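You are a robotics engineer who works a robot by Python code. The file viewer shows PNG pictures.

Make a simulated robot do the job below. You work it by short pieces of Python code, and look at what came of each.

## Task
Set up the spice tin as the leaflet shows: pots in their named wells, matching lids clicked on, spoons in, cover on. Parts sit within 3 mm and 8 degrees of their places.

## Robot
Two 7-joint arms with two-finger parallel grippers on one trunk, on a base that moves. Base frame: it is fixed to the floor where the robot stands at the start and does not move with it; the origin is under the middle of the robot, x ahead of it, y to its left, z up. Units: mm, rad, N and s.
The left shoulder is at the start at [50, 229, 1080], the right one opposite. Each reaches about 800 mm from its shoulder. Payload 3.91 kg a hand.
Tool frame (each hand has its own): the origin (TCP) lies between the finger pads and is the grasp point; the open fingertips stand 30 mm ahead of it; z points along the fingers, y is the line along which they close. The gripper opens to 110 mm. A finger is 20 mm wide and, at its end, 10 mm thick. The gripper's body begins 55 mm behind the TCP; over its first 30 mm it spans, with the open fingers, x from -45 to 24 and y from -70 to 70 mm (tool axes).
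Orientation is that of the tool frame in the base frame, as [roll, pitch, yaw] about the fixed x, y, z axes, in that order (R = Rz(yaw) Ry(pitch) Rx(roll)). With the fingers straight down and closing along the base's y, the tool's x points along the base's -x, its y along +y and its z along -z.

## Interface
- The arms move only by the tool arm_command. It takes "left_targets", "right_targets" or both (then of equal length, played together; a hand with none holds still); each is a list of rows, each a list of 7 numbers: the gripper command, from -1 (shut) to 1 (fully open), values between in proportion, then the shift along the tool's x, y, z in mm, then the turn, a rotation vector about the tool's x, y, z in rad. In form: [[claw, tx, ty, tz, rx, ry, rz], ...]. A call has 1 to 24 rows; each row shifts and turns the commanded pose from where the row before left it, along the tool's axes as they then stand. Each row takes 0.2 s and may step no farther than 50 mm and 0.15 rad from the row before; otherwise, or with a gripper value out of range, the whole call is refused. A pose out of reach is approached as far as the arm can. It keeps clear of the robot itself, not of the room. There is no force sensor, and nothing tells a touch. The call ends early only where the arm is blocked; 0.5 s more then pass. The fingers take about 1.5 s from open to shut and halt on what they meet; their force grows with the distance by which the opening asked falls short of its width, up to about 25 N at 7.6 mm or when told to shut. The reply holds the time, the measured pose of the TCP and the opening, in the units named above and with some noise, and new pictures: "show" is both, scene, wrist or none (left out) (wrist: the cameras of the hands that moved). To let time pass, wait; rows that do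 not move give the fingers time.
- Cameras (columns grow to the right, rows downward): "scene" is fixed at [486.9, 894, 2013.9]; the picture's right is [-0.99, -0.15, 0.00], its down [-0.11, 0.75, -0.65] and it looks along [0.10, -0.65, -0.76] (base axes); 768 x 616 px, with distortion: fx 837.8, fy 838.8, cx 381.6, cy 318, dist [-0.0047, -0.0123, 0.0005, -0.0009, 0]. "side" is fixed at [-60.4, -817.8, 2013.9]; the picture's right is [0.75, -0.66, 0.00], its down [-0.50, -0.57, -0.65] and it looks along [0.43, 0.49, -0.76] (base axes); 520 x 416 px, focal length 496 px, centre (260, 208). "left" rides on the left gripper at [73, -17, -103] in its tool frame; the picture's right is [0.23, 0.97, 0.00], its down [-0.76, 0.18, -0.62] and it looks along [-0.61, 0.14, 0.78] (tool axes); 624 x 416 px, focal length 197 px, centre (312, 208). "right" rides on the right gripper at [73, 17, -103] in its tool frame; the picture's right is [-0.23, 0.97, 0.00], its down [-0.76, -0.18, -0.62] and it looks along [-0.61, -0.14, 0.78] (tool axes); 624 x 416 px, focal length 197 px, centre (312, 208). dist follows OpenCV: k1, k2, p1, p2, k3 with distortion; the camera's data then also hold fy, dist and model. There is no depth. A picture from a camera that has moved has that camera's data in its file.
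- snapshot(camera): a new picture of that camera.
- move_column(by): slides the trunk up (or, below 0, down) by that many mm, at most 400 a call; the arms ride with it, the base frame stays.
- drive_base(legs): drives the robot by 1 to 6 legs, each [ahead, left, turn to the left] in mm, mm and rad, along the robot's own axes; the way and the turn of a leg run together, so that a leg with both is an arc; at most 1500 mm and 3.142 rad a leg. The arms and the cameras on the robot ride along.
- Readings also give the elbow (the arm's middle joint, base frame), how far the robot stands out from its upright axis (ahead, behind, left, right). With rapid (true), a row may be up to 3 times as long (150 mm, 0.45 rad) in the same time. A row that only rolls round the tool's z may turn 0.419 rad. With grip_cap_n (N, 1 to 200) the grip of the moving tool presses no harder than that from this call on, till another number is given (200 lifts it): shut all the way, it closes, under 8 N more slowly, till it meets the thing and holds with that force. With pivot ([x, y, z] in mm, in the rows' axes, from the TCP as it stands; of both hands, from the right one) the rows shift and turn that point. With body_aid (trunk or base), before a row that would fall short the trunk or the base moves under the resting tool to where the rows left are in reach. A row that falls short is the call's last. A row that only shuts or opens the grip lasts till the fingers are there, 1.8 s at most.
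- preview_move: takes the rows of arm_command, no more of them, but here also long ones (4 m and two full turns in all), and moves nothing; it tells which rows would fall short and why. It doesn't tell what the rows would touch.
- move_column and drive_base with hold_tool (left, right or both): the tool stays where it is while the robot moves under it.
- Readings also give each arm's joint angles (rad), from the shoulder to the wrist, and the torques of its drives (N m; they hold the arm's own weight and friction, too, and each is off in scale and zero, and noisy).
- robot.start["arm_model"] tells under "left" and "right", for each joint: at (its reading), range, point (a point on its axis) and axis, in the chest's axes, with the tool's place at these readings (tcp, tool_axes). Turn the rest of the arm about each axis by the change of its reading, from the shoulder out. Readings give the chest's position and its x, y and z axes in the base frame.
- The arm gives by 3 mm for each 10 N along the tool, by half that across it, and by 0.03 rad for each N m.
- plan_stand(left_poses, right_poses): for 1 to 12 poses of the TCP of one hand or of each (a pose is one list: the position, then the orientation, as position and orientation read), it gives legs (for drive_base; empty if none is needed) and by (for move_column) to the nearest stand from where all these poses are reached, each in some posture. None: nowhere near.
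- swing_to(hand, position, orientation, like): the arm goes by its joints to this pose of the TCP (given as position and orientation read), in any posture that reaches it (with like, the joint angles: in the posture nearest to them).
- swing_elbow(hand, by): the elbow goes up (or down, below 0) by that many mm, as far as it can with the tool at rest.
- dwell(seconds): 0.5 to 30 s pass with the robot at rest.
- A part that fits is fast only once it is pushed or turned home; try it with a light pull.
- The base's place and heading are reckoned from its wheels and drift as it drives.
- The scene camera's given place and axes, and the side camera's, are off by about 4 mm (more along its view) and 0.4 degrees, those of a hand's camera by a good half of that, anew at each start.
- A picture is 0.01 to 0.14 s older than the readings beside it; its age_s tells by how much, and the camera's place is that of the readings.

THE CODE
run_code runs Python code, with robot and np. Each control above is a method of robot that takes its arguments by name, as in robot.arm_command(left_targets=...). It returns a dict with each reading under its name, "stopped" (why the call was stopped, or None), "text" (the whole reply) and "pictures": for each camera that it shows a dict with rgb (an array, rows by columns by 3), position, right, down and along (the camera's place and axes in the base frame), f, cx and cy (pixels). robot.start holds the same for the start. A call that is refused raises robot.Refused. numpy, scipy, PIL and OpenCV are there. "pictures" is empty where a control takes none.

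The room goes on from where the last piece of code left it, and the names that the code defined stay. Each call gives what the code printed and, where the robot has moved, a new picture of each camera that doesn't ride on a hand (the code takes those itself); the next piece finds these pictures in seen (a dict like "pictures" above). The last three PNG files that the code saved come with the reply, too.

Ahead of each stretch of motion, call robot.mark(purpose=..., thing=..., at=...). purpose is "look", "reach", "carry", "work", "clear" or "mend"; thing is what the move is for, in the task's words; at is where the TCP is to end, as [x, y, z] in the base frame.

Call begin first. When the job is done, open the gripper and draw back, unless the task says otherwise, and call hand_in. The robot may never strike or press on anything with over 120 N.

Request:
begin()

```text
The code runs in /workdir/runs/start0.
clock: 0.0
left_position: [390.9, 149.0, 1091.0]
left_orientation: [-3.141, 0.0, -3.139]
left_opening: 109.9
left_joint angles: [1.859, 0.667, -1.262, 1.836, -1.199, 1.965, -1.861]
left_joint torques: [11.53, -0.67, 5.18, -0.9, -0.07, 0.03, 0.19]
left_elbow: [293.2, 406.7, 1158.7]
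right_position: [351.9, -224.5, 1151.4]
right_orientation: [3.141, 0.001, 3.139]
right_opening: 109.8
right_joint angles: [-0.253, 2.426, 0.766, 1.857, 2.457, -1.613, 0.761]
right_joint torques: [5.1, 3.77, 4.87, -4.36, 0.0, -0.03, 0.04]
right_elbow: [127.0, -420.5, 1310.6]
trunk travel left (down, up): [-300.0, 203.0]
robot x, y, heading: [-0.4, -0.8, -0.002]
stands out: [435.0, 295.0, 472.0, 496.0]
chest position: [0.1, -0.5, 1080.7]
chest axes: [[1.0, 0.0, 0.0], [0.0, 1.0, 0.0], [0.0, 0.0, 1.0]]
at 0 s; pictures: scene, side
```

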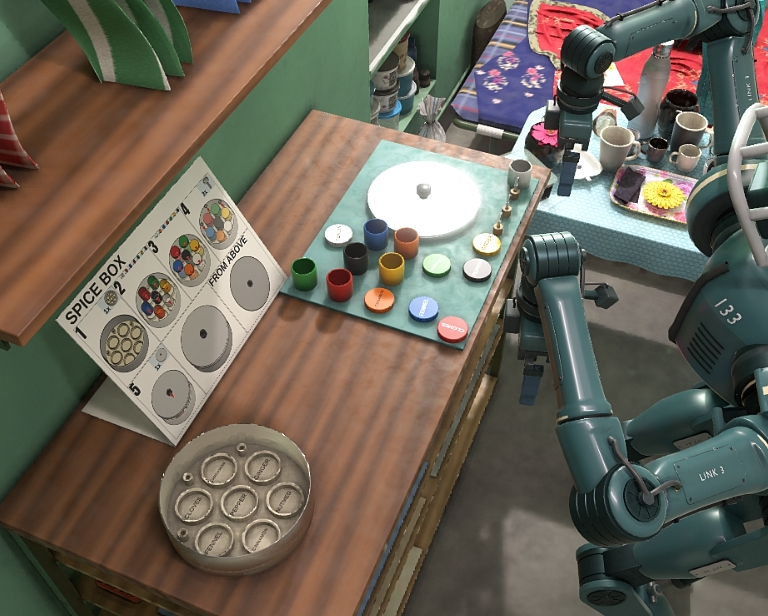

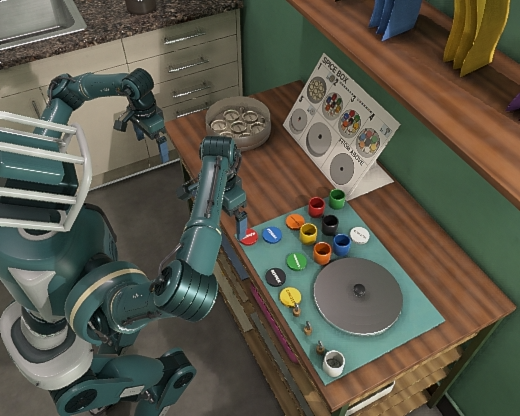

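```python
import cv2, json
from PIL import Image
print(robot.start.keys())
print(robot.start['arm_model'])
print(robot.start['text'])
P={}
for c in ['scene','side','left','right']:
    r=robot.snapshot(camera=c)
    p=r['pictures'][c]; P[c]=p
    print(c,{k:v for k,v in p.items() if k!='rgb'})
def save(name,im,box=None,s=1):
    if box is not None:
        im=im[box[1]:box[3],box[0]:box[2]]
    im=cv2.resize(np.ascontiguousarray(im),None,fx=s,fy=s,interpolation=cv2.INTER_CUBIC)
    Image.fromarray(im).save(name)
save('a.png',P['scene']['rgb'],(40,140,300,460),4)
save('b.png',P['left']['rgb'],None,2)
save('c.png',P['right']['rgb'],None,2)
```

```text
dict_keys(['stopped', 'text', 'clock', 'left_position', 'left_orientation', 'left_opening', 'left_joint angles', 'left_joint torques', 'left_elbow', 'right_position', 'right_orientation', 'right_opening', 'right_joint angles', 'right_joint torques', 'right_elbow', 'trunk travel left (down, up)', 'robot x, y, heading', 'stands out', 'chest position', 'chest axes', 'pictures', 'arm_model'])
{'left': {'at': [1.8593, 0.66619, -1.26152, 1.83539, -1.19887, 1.96576, -1.85965], 'range': [[-1.15192, 2.96706], [-0.40143, 2.56563], [-2.56563, 2.56563], [0.03491, 2.51327], [-2.86234, 2.86234], [-2.00713, 2.00713], [-3.00197, 3.00197]], 'point': [[50.0, 164.6, 0.0], [50.0, 229.0, 0.0], [120.1, 286.5, 20.8], [293.2, 405.6, 78.5], [335.6, 328.7, 122.2], [389.5, 148.3, 200.7], [389.5, 148.3, 145.7]], 'axis': [[0.0, -1.0, 0.0], [-0.2845, 0.0, 0.9587], [-0.7537, -0.618, -0.2237], [0.4513, -0.2393, -0.8597], [-0.264, 0.8844, -0.3848], [0.9581, 0.2863, 0.0005], [-0.0005, -0.0002, 1.0]], 'slides': [False, False, False, False, False, False, False], 'tcp': [389.6, 148.3, 10.7], 'tool_axes': [[-1.0, -0.0015, -0.0005], [-0.0015, 1.0, 0.0002], [0.0005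, 0.0002, -1.0]]}, 'right': {'at': [-0.2536, 2.42601, 0.76655, 1.85773, 2.45673, -1.61286, 0.76061], 'range': [[-1.15192, 2.96706], [-0.40143, 2.56563], [-2.56563, 2.56563], [0.03491, 2.51327], [-2.86234, 2.86234], [-2.00713, 2.00713], [-3.00197, 3.00197]], 'point': [[50.0, -164.6, 0.0], [50.0, -229.0, 0.0], [67.6, -290.0, 67.9], [124.9, -421.9, 231.7], [202.7, -365.5, 251.2], [350.6, -225.2, 259.9], [350.6, -225.2, 204.9]], 'axis': [[0.0, -1.0, 0.0], [-0.968, 0.0, 0.2509], [0.1894, -0.6561, 0.7305], [-0.5529, 0.5436, 0.6315], [0.7247, 0.6878, 0.0425], [0.6884, -0.7254, 0.0007], [0.0007, -0.0002, -1.0]], 'slides': [False, False, False, False, False, False, False], 'tcp': [350.7, -225.3, 69.9], 'tool_axes': [[-1.0, 0.0014, -0.0007], [0.0014, 1.0, -0.0002], [0.0007, -0.0002, -1.0]]}}
clock: 0.0
left_position: [390.9, 149.0, 1091.0]
left_orientation: [-3.141, 0.0, -3.139]
left_opening: 109.9
left_joint angles: [1.859, 0.667, -1.262, 1.836, -1.199, 1.965, -1.861]
left_joint torques: [11.53, -0.67, 5.18, -0.9, -0.07, 0.03, 0.19]
left_elbow: [293.2, 406.7, 1158.7]
right_position: [351.9, -224.5, 1151.4]
right_orientation: [3.141, 0.001, 3.139]
right_opening: 109.8
right_joint angles: [-0.253, 2.426, 0.766, 1.857, 2.457, -1.613, 0.761]
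right_joint torques: [5.1, 3.77, 4.87, -4.36, 0.0, -0.03, 0.04]
right_elbow: [127.0, -420.5, 1310.6]
trunk travel left (down, up): [-300.0, 203.0]
robot x, y, heading: [-0.4, -0.8, -0.002]
stands out: [435.0, 295.0, 472.0, 496.0]
chest position: [0.1, -0.5, 1080.7]
chest axes: [[1.0, 0.0, 0.0], [0.0, 1.0, 0.0], [0.0, 0.0, 1.0]]
scene {'position': array([ 486.9,  894. , 2013.9]), 'right': array([-0.9893, -0.1461,  0.    ]), 'down': array([-0.1106,  0.7489, -0.6534]), 'along': array([ 0.0955, -0.6464, -0.757 ]), 'f': 837.8, 'cx': 381.6, 'cy': 318.0, 'fy': 838.8, 'dist': array([-0.0047, -0.0123,  0.0005, -0.0009,  0.    ]), 'model': 'radial', 'age_s': 0.095}
side {'position': array([ -60.4, -817.8, 2013.9]), 'right': array([ 0.7497, -0.6617,  0.    ]), 'down': array([-0.5043, -0.5713, -0.6475]), 'along': array([ 0.4285,  0.4855, -0.7621]), 'f': 496.2, 'cx': 260.0, 'cy': 208.0, 'age_s': 0.088}
left {'position': array([ 316.1,  132.1, 1192.2]), 'right': array([-2.287e-01,  9.735e-01,  7.000e-04]), 'down': array([0.7611, 0.1785, 0.6235]), 'along': array([ 0.6069,  0.1431, -0.7818]), 'f': 197.1, 'cx': 312.0, 'cy': 208.0, 'age_s': 0.044}
right {'position': array([ 277.5, -208.2, 1253.3]), 'right': array([2.281e-01, 9.736e-01, 7.000e-04]), 'down': array([ 0.761 , -0.1788,  0.6236]), 'along': array([ 0.6073, -0.1417, -0.7817]), 'f': 197.1, 'cx': 312.0, 'cy': 208.0, 'age_s': 0.045}
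at 0 s; pictures: a.png, b.png, c.png
```

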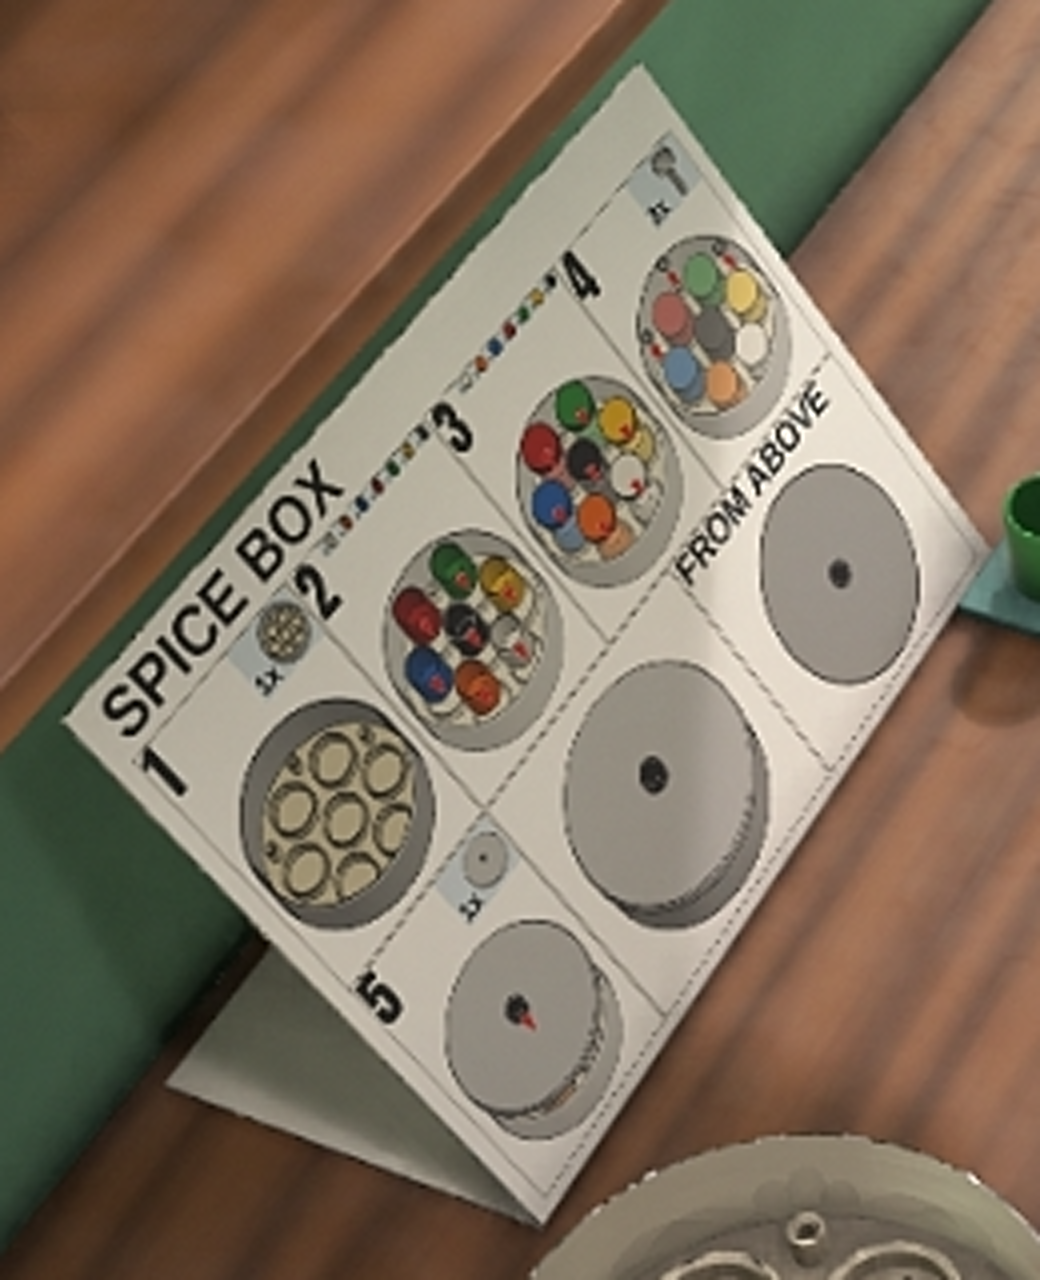

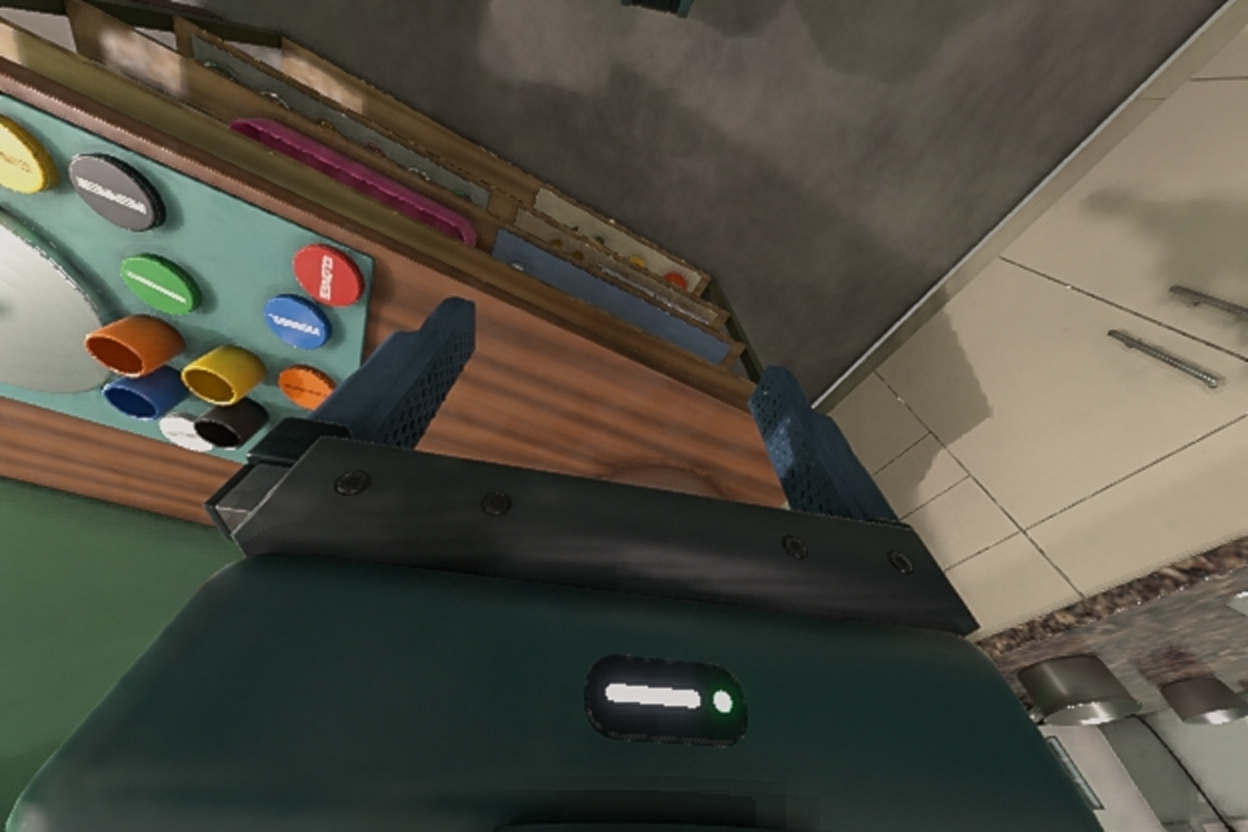

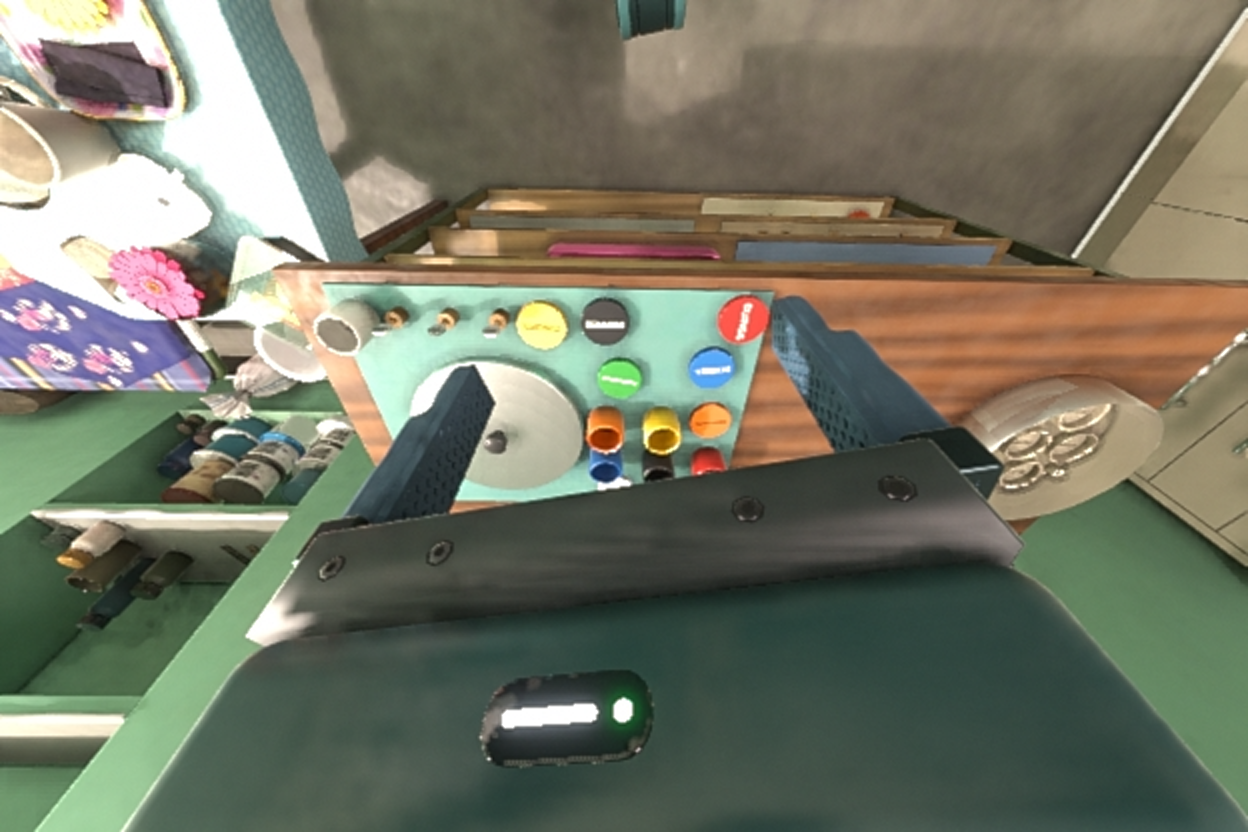

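```python
def avg(c,n=8):
    ps=[robot.snapshot(camera=c)['pictures'][c] for i in range(n)]
    p=dict(ps[-1]); p['rgb']=np.mean([q['rgb'].astype(float) for q in ps],0).round().astype(np.uint8)
    for k in ['position','right','down','along']:
        p[k]=np.mean([q[k] for q in ps],0)
    return p
S0={c:avg(c,10) for c in ['scene','side','left','right']}
save('a.png',S0['scene']['rgb'],(150,410,325,585),7)
save('b.png',S0['scene']['rgb'],(275,130,555,360),5)
save('c.png',S0['side']['rgb'],(225,175,455,390),6)
```

```text
at 0 s; pictures: a.png, b.png, c.png
```

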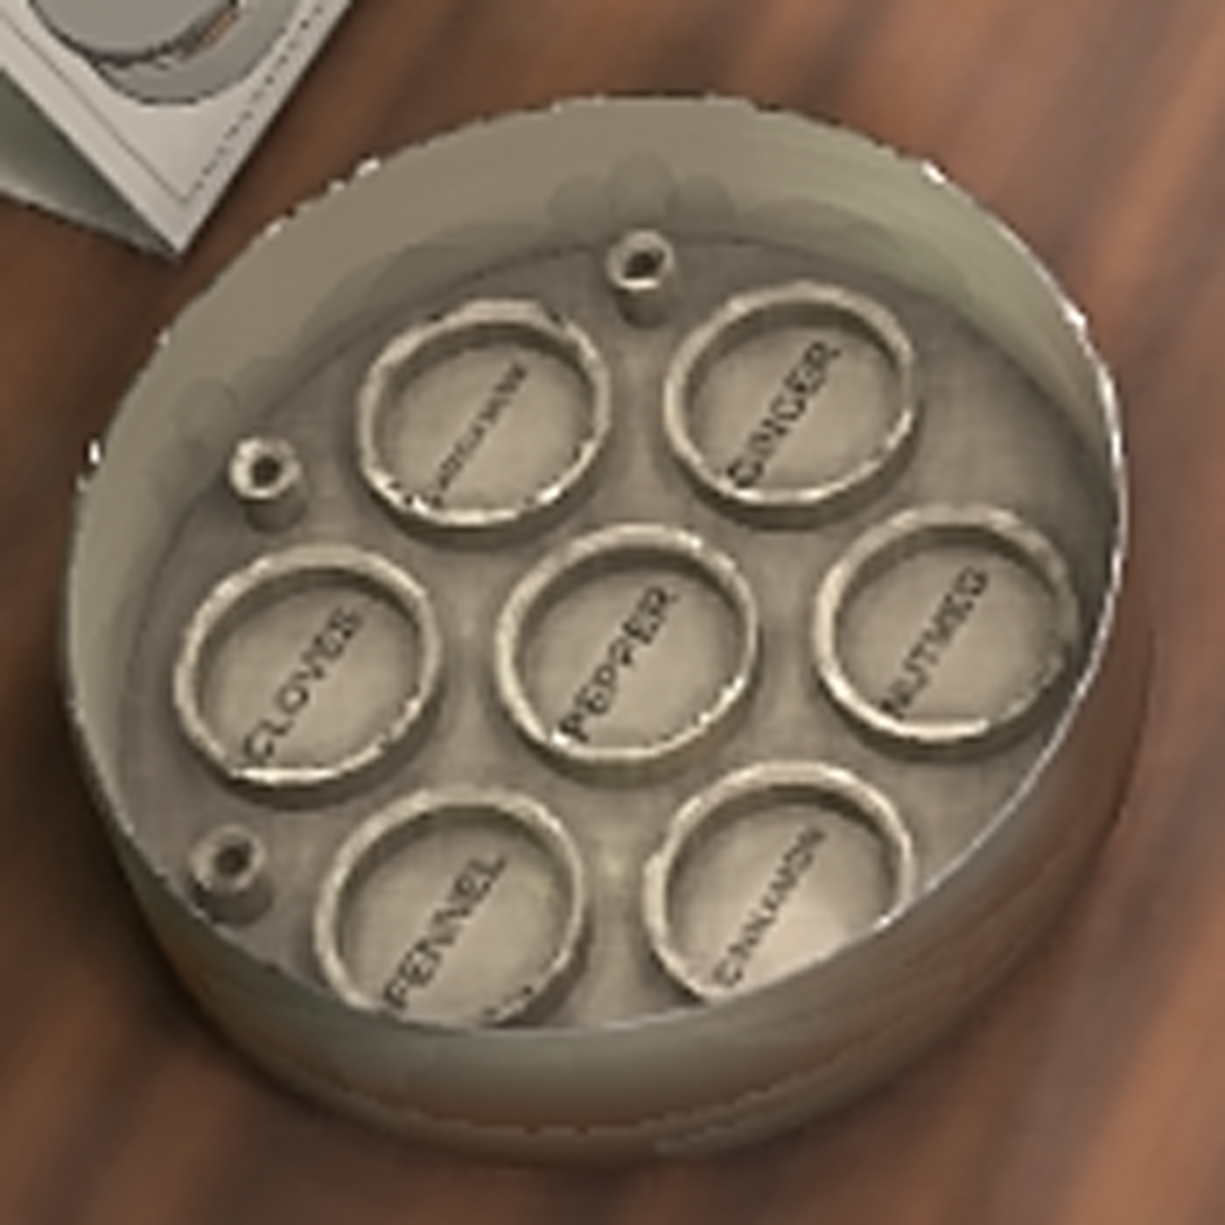

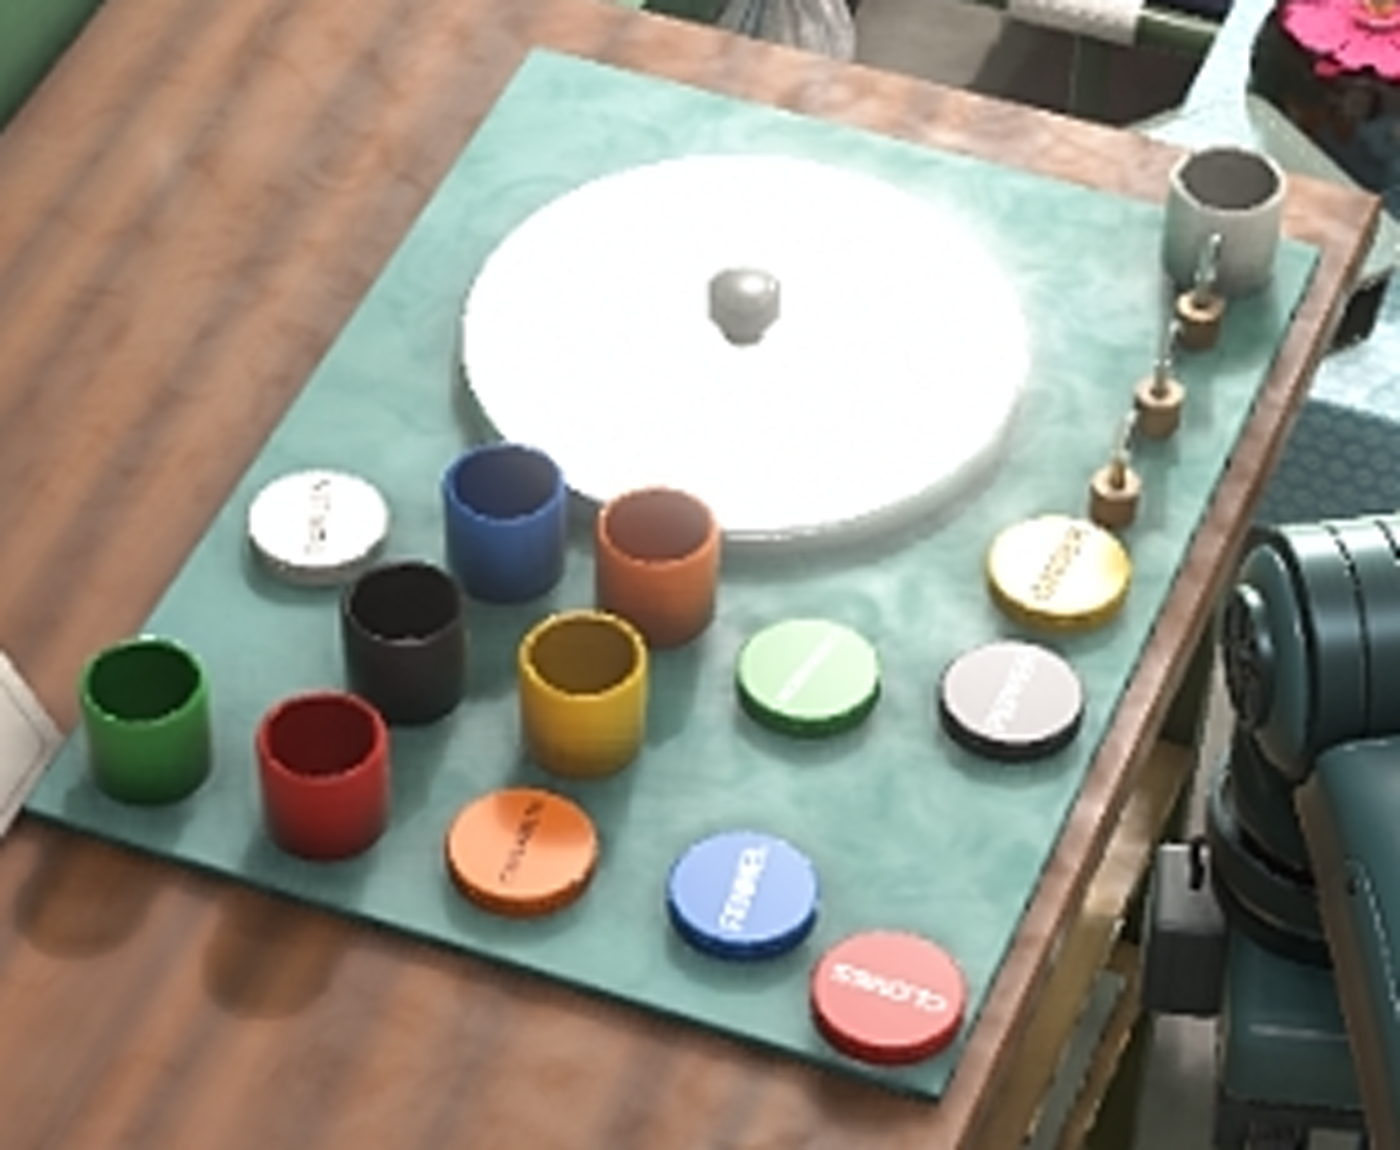

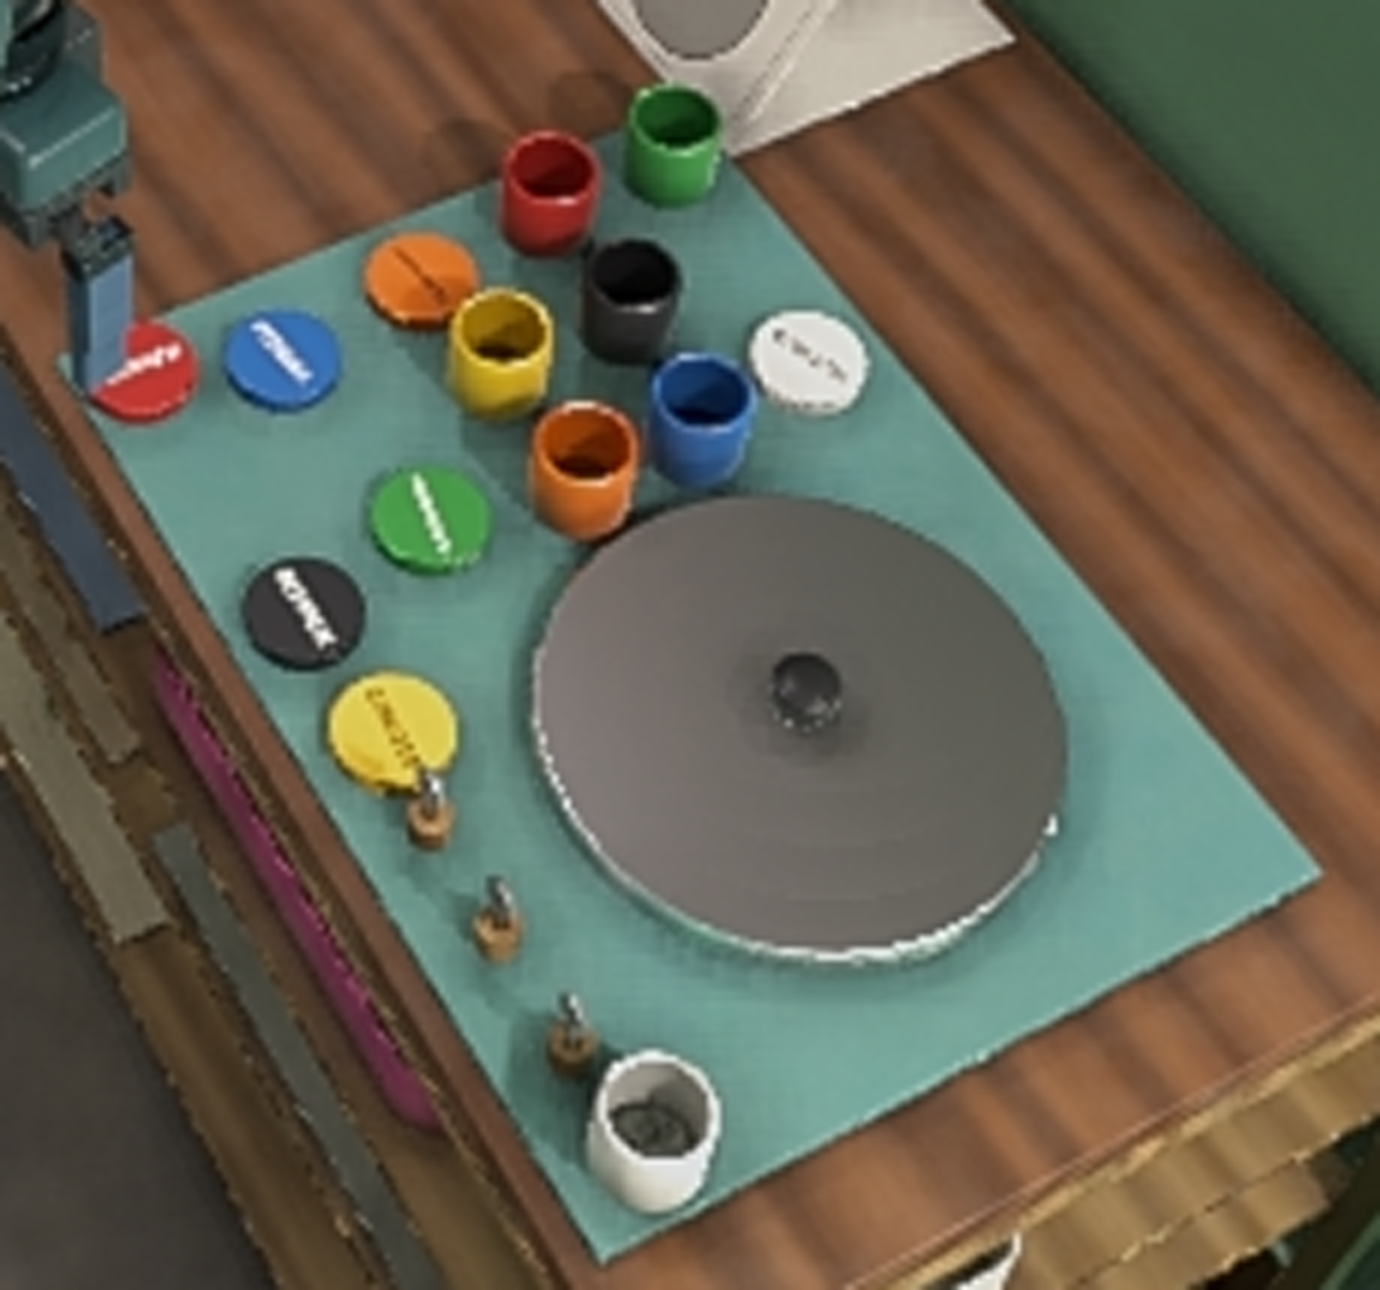

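```python
from scipy.spatial.transform import Rotation as Rot
from scipy.optimize import least_squares
def camR(p):
    R=np.array([p['right'],p['down'],p['along']],float)
    u,s,vt=np.linalg.svd(R); return u@vt
def proj(p,X):
    X=np.atleast_2d(np.array(X,float)); c=(X-p['position'])@camR(p).T
    x=c[:,0]/c[:,2]; y=c[:,1]/c[:,2]
    if 'dist' in p:
        k1,k2,p1,p2,k3=p['dist']; r2=x*x+y*y; k=1+k1*r2+k2*r2*r2+k3*r2**3
        x,y=x*k+2*p1*x*y+p2*(r2+2*x*x), y*k+p1*(r2+2*y*y)+2*p2*x*y
    return np.stack([p['f']*x+p['cx'],p.get('fy',p['f'])*y+p['cy']],1)
def ray(p,uv):
    uv=np.atleast_2d(np.array(uv,float))
    x0=(uv[:,0]-p['cx'])/p['f']; y0=(uv[:,1]-p['cy'])/p.get('fy',p['f']); x,y=x0.copy(),y0.copy()
    if 'dist' in p:
        k1,k2,p1,p2,k3=p['dist']
        for i in range(8):
            r2=x*x+y*y; k=1+k1*r2+k2*r2*r2+k3*r2**3
            x,y=(x0-2*p1*x*y-p2*(r2+2*x*x))/k,(y0-p1*(r2+2*y*y)-2*p2*x*y)/k
    d=np.stack([x,y,np.ones_like(x)],1)@camR(p)
    return d/np.linalg.norm(d,axis=1,keepdims=True)
def onz(p,uv,z):
    d=ray(p,uv); t=(z-p['position'][2])/d[:,2]
    return (p['position']+d*t[:,None]).squeeze()
def tri(obs):
    A=np.zeros((3,3));b=np.zeros(3)
    for p,uv in obs:
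        d=ray(p,uv)[0]; M=np.eye(3)-np.outer(d,d); A+=M; b+=M@p['position']
    X=np.linalg.solve(A,b)
    return X,[np.round(proj(p,X)[0]-uv,2) for p,uv in obs]
def un(pt,box,s): # from enlarged crop to pixel (centre convention: pixel index)
    return np.array([box[0]+(pt[0]+.5)/s-.5, box[1]+(pt[1]+.5)/s-.5])
sc,sd=S0['scene'],S0['side']
bs,bd=(275,130),(225,175)
pts={'matA':((535,48),(1320,876)),'matB':((1318,247),(603,1262)),'matC':((940,1098),(58,360)),
'lid_white':((318,519),(809,359)),'lid_green':((808,668),(430,516)),'lid_black':((1012,692),(304,610)),'lid_yellow':((1059,565),(393,727)),'lid_orange':((522,842),(421,277)),'lid_blue':((743,885),(283,356)),
'pot_green':((144,678),(674,117)),'pot_red':((322,735),(550,166)),'pot_black':((403,600),(632,273)),'pot_yellow':((583,653),(501,323)),'pot_blue':((504,483),(702,389)),'pot_orange':((658,525),(584,440)),'pot_white':((1228,178),(657,1102)),'knob':((744,293),(806,685))}
for k,(a,b) in pts.items():
    X,e=tri([(sc,un(a,bs,5)),(sd,un(b,bd,6))]); print(k,X.round(1),e)
# leaflet
src=np.float32([un(q,(40,140),4) for q in [(65,718),(640,63),(990,555),(541,1226)]])
H=cv2.getPerspectiveTransform(src,np.float32([(0,0),(1500,0),(1500,1060),(0,1060)]))
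Image.fromarray(cv2.warpPerspective(sc['rgb'],H,(1500,1060),flags=cv2.INTER_CUBIC)).save('a.png')
save('b.png',sd['rgb'],(195,45,405,205),6)
```

```text
matA [ 719.7 -672.7  814.8] [array([-0.62, -0.52]), array([-0.59,  0.39])]
matB [ 356.7 -582.   815.1] [array([-0.72, -0.4 ]), array([-0.65,  0.36])]
matC [483.  -79.9 812.9] [array([-1.43, -0.79]), array([-0.88,  0.44])]
lid_white [ 760.5 -336.4  825.2] [array([-0.86, -0.66]), array([-0.62,  0.42])]
lid_green [ 552.1 -279.1  826.2] [array([-0.79, -0.5 ]), array([-0.56,  0.32])]
lid_black [ 471.  -277.9  825.9] [array([-0.83, -0.48]), array([-0.59,  0.32])]
lid_yellow [ 457.8 -351.3  827.4] [array([-1.04, -0.6 ]), array([-0.78,  0.43])]
lid_orange [ 650.9 -170.4  826.5] [array([-0.92, -0.62]), array([-0.59,  0.36])]
lid_blue [ 564.5 -161.   826.1] [array([-0.77, -0.47]), array([-0.49,  0.28])]
pot_green [ 801.9 -200.6  862.9] [array([-0.81, -0.63]), array([-0.52,  0.36])]
pot_red [ 729.3 -181.3  862.6] [array([-0.98, -0.72]), array([-0.63,  0.42])]
pot_black [ 710.5 -257.5  862.1] [array([-0.67, -0.49]), array([-0.45,  0.3 ])]
pot_yellow [ 637.3 -237.6  864. ] [array([-1.02, -0.7 ]), array([-0.69,  0.43])]
pot_blue [ 682.1 -329.4  862.5] [array([-0.97, -0.72]), array([-0.7 ,  0.46])]
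pot_orange [ 617.6 -313.1  863.4] [array([-0.9 , -0.62]), array([-0.65,  0.4 ])]
pot_white [ 402.1 -561.1  865.2] [array([-0.91, -0.54]), array([-0.82,  0.46])]
knob [ 600.6 -469.   853.7] [array([-0.79, -0.56]), array([-0.64,  0.4 ])]
at 0 s; pictures: a.png, b.png
```

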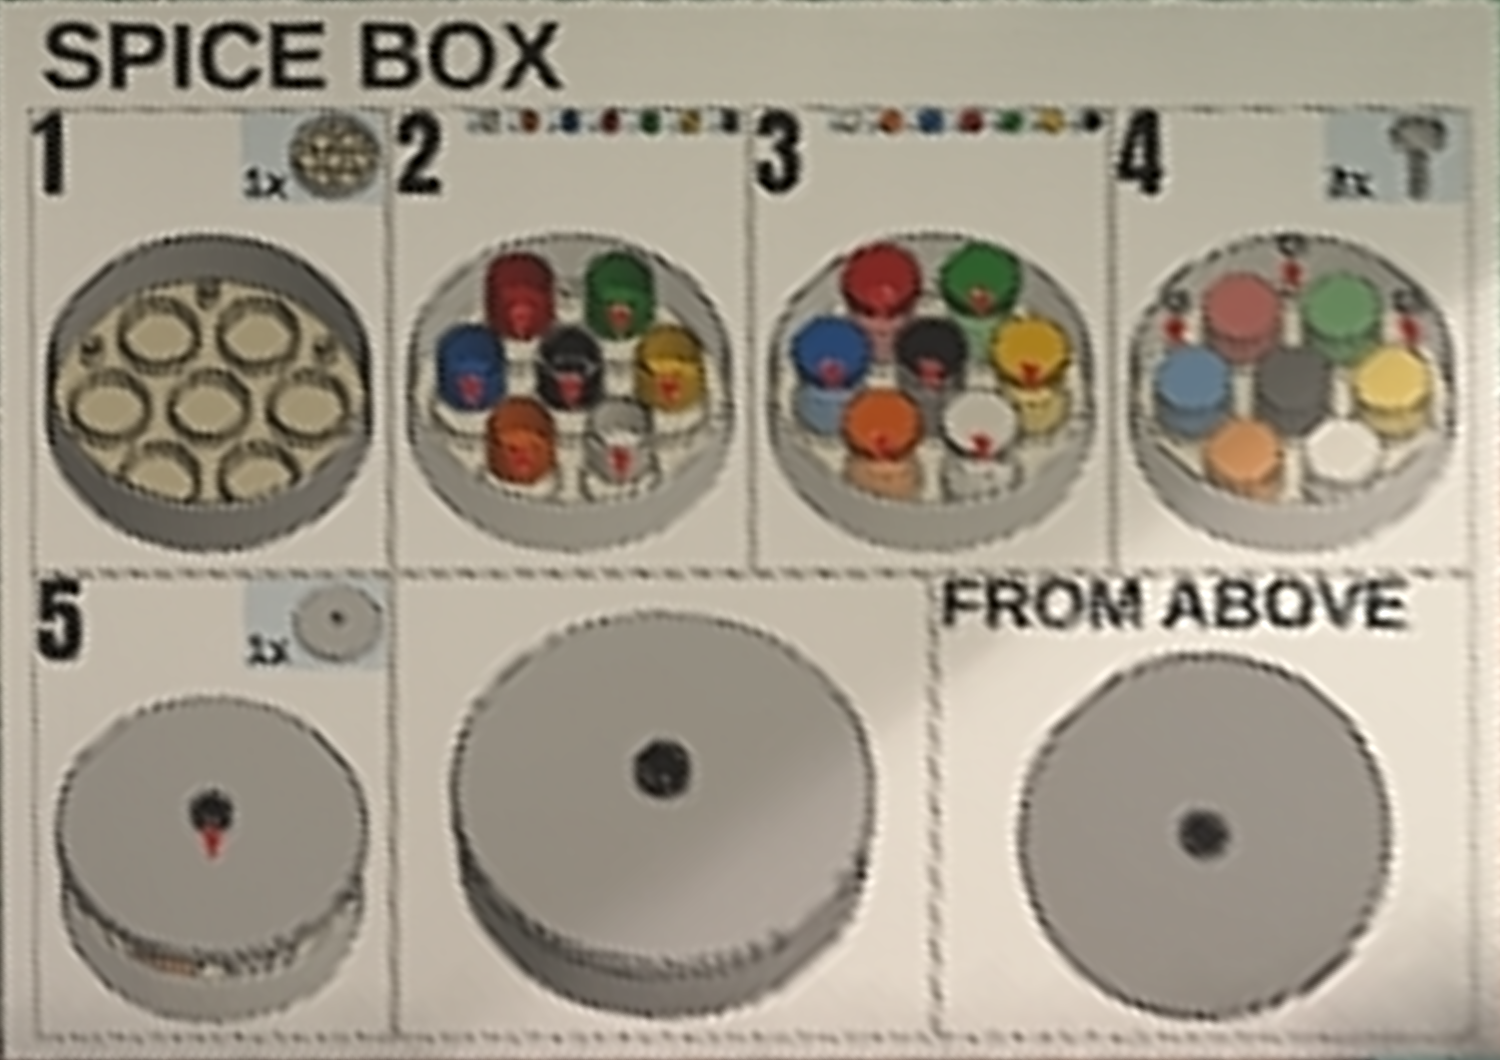

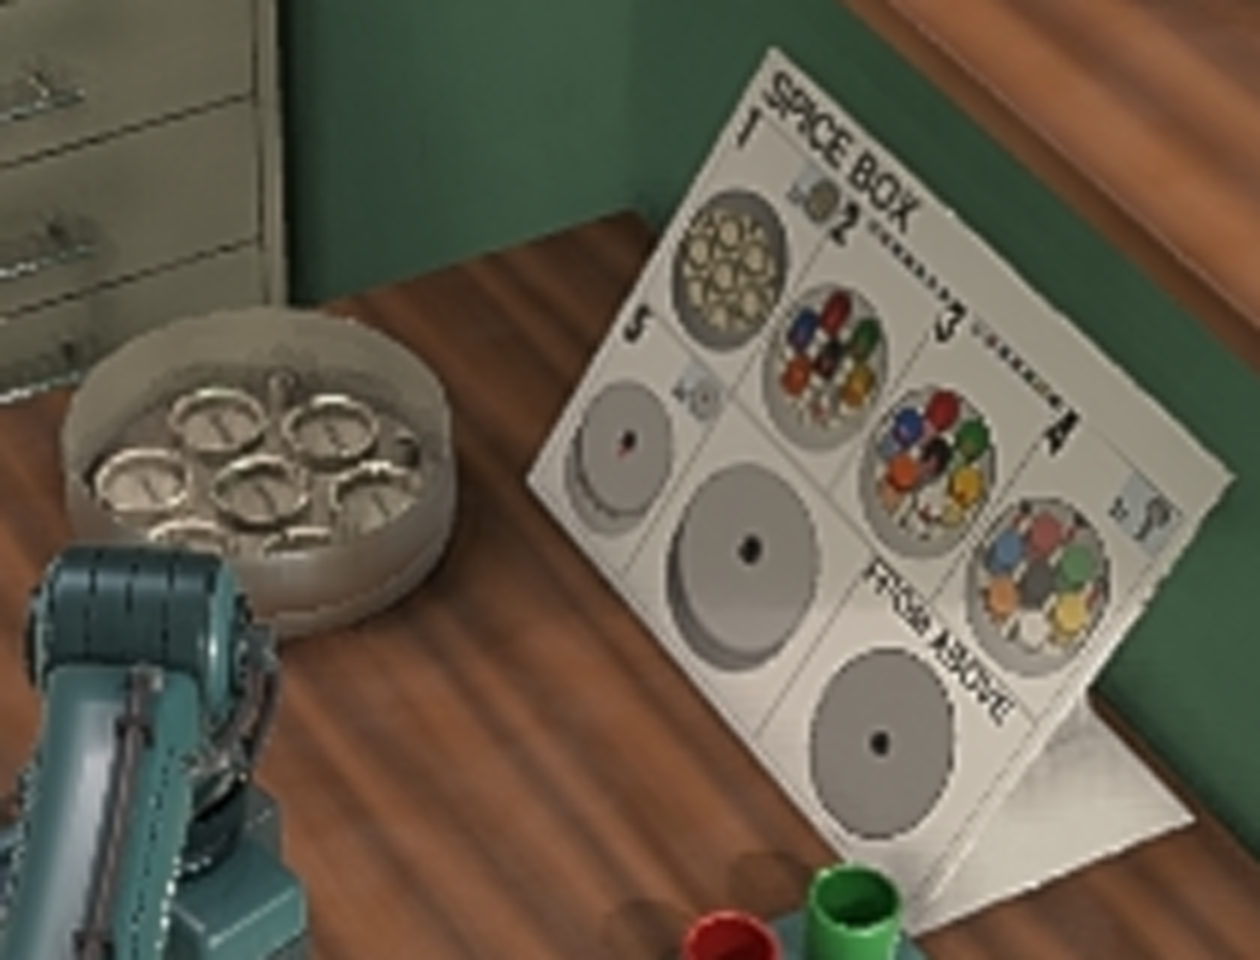

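```python
bt=(150,410); bd2=(195,45)
pts={'cloves':((307,662),(330,428)),'fennel':((450,908),(218,422)),'pepper':((627,642),(259,487)),'cinnamon':((779,884),(141,479))}
for k,(a,b) in pts.items():
    X,e=tri([(sc,un(a,bt,7)),(sd,un(b,bd2,6))]); print(k,X.round(1),e)
X,e=tri([(sc,un((230,858),bt,7)),(sd,un((282,381),bd2,6))]); print('sock',X.round(1),e)
for k,a,b in [('leafTL',(65,718),(772,47)),('leafTR',(640,63),(1235,477)),('leafBL',(541,1226),(527,480)),('leafBR',(990,555),(915,935))]:
    X,e=tri([(sc,un(a,(40,140),4)),(sd,un(b,bd2,6))]); print(k,X.round(1),e)
for uv in [(314,110),(551,170),(0,524),(365,600),(470,355)]: print('table',uv,onz(sc,uv,812).round())
for uv in [(513,308),(335,412),(166,121)]: print('table',uv,onz(sd,uv,812).round())
# shelf front edge: plane intersection
def plane(p,a,b):
    d=ray(p,[a,b]); n=np.cross(d[0],d[1]); n/=np.linalg.norm(n); return n,n@p['position']
n1,c1=plane(sc,(22,335),(325,0)); n2,c2=plane(sd,(295,0),(519,145))
for y in [300,0,-300]:
    print('shelf',y,np.linalg.solve([n1,n2,[0,1,0]],[c1,c2,y]).round())
save('a.png',sc['rgb'],(480,150,545,245),12)
save('b.png',sd['rgb'],(280,290,350,380),12)
save('c.png',S0['right']['rgb'],(150,135,290,190),10)
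```

```text
cloves [875.1 303.3 825. ] [array([-1.02, -0.7 ]), array([-0.43,  0.29])]
fennel [827.6 355.5 823.4] [array([-1.17, -0.77]), array([-0.48,  0.31])]
pepper [805.1 288.4 826.1] [array([-1.13, -0.75]), array([-0.5 ,  0.31])]
cinnamon [756.3 341.4 826.7] [array([-0.77, -0.49]), array([-0.33,  0.19])]
sock [877.4 353.6 829.8] [array([-1.62, -1.1 ]), array([-0.66,  0.44])]
leafTL [1086.7  159.9 1071. ] [array([-1.23, -1.06]), array([-0.51,  0.51])]
leafTR [ 986.5 -246.9 1069.7] [array([-0.98, -0.98]), array([-0.64,  0.58])]
leafBL [942.4 196.6 812.2] [array([-1.47, -1.06]), array([-0.66,  0.49])]
leafBR [ 843.2 -212.5  809.8] [array([-1.79, -1.4 ]), array([-1.14,  0.81])]
table (314, 110) [ 896. -764.  812.]
table (551, 170) [ 327. -620.  812.]
table (0, 524) [1167.  376.  812.]
table (365, 600) [583. 412. 812.]
table (470, 355) [466. -68. 812.]
table (513, 308) [ 894. -773.  812.]
table (335, 412) [ 331. -642.  812.]
table (166, 121) [634. 500. 812.]
shelf 300 [ 926.  300. 1328.]
shelf 0 [ 756.    0. 1437.]
shelf -300 [ 587. -300. 1546.]
at 0 s; pictures: a.png, b.png, c.png
```

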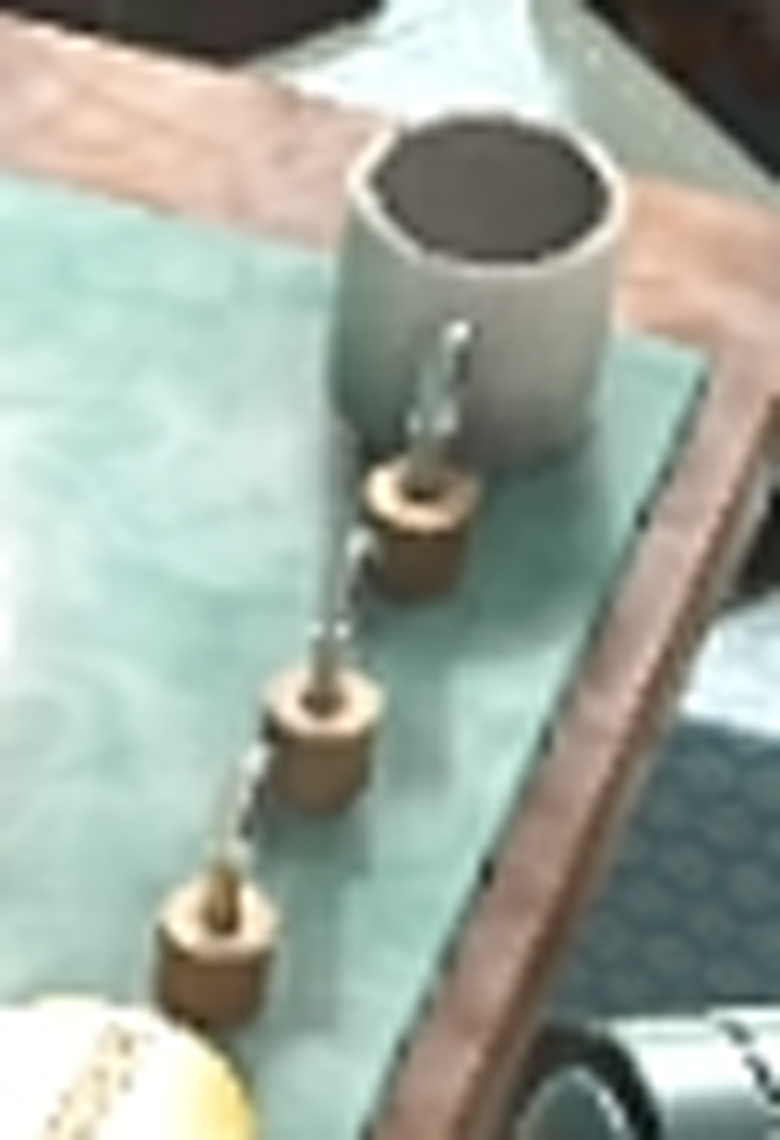

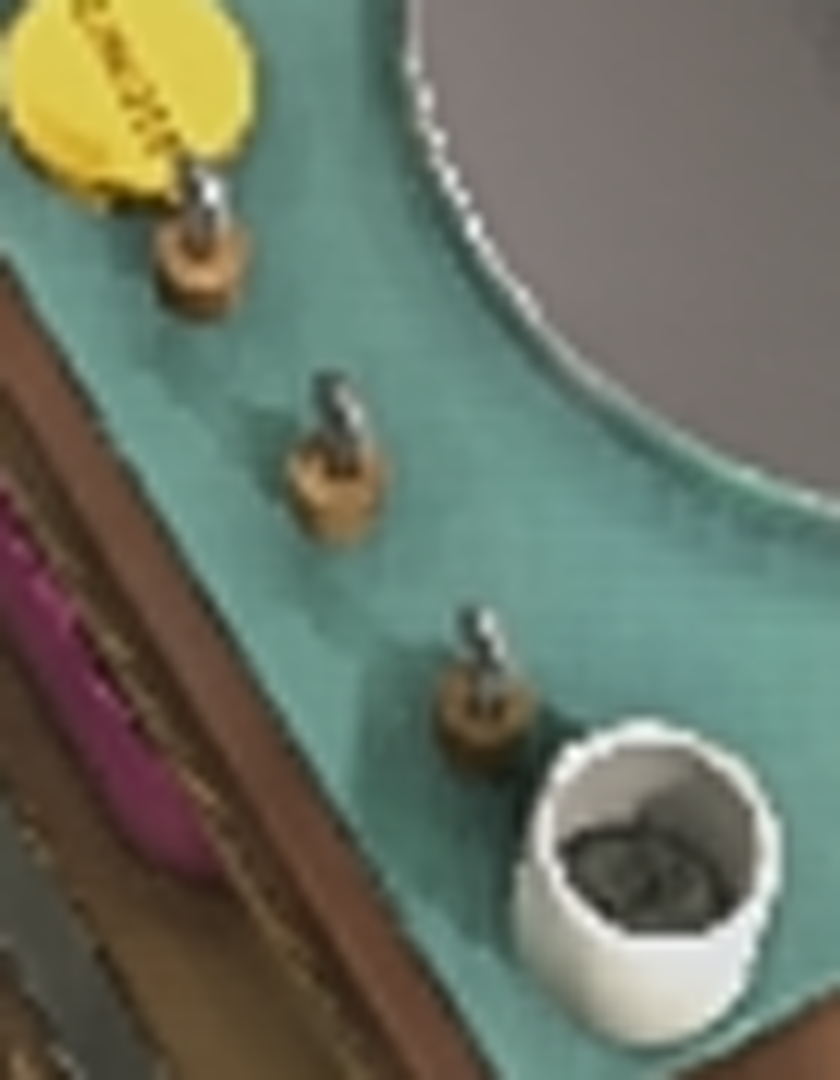

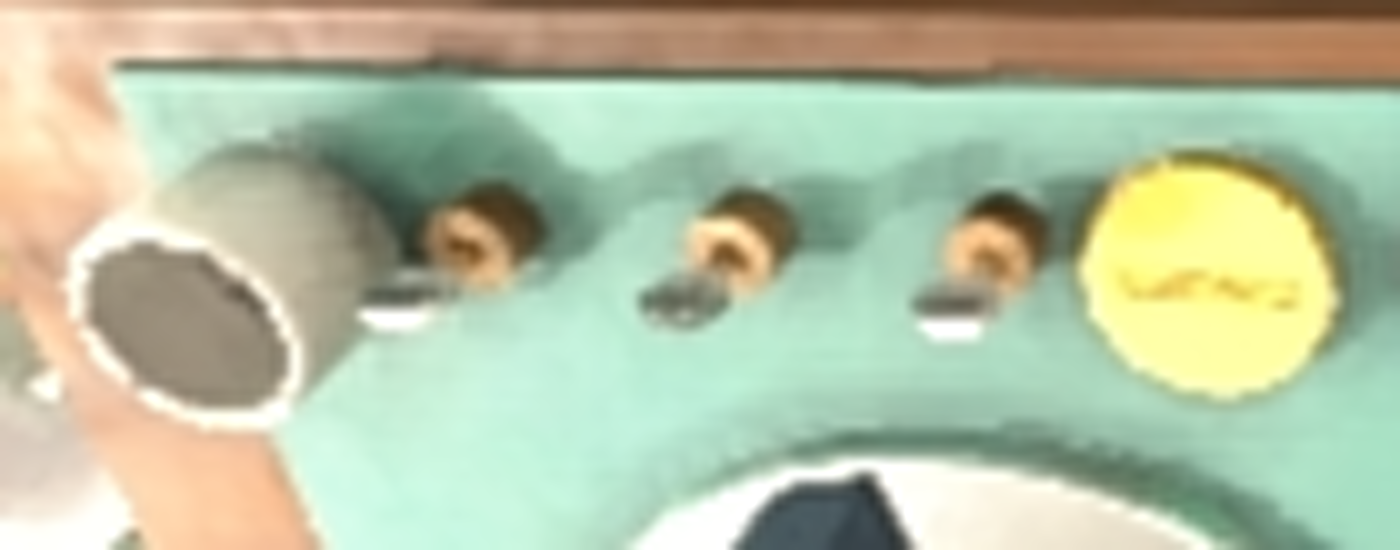

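```python
def gam(im,g=0.6): return (255*(im/255.)**g).astype(np.uint8)
save('a.png',gam(sc['rgb']),(470,330,768,616),4)
save('b.png',gam(sd['rgb']),(0,200,260,416),5)
save('c.png',np.vstack([gam(S0['left']['rgb'])[:120,150:480],gam(S0['right']['rgb'])[:120,150:480]]),None,4)
for z in [0,100,200,300,400]:
    print(z,onz(S0['right'],(325,18),z).round(),onz(S0['left'],(328,7),z).round())
print(tri([(S0['right'],(325,18)),(S0['left'],(328,7))]))
```

```text
0 [ 177. -122.    0.] [158. 166.   0.]
100 [ 185. -129.  100.] [171. 163. 100.]
200 [ 193. -136.  200.] [185. 160. 200.]
300 [ 201. -143.  300.] [198. 157. 300.]
400 [ 209. -150.  400.] [211. 155. 400.]
(array([  -95.62365063,   141.88518361, -2472.55494012]), [array([ 5.92, -9.62]), array([-8.37,  5.4 ])])
at 0 s; pictures: a.png, b.png, c.png
```

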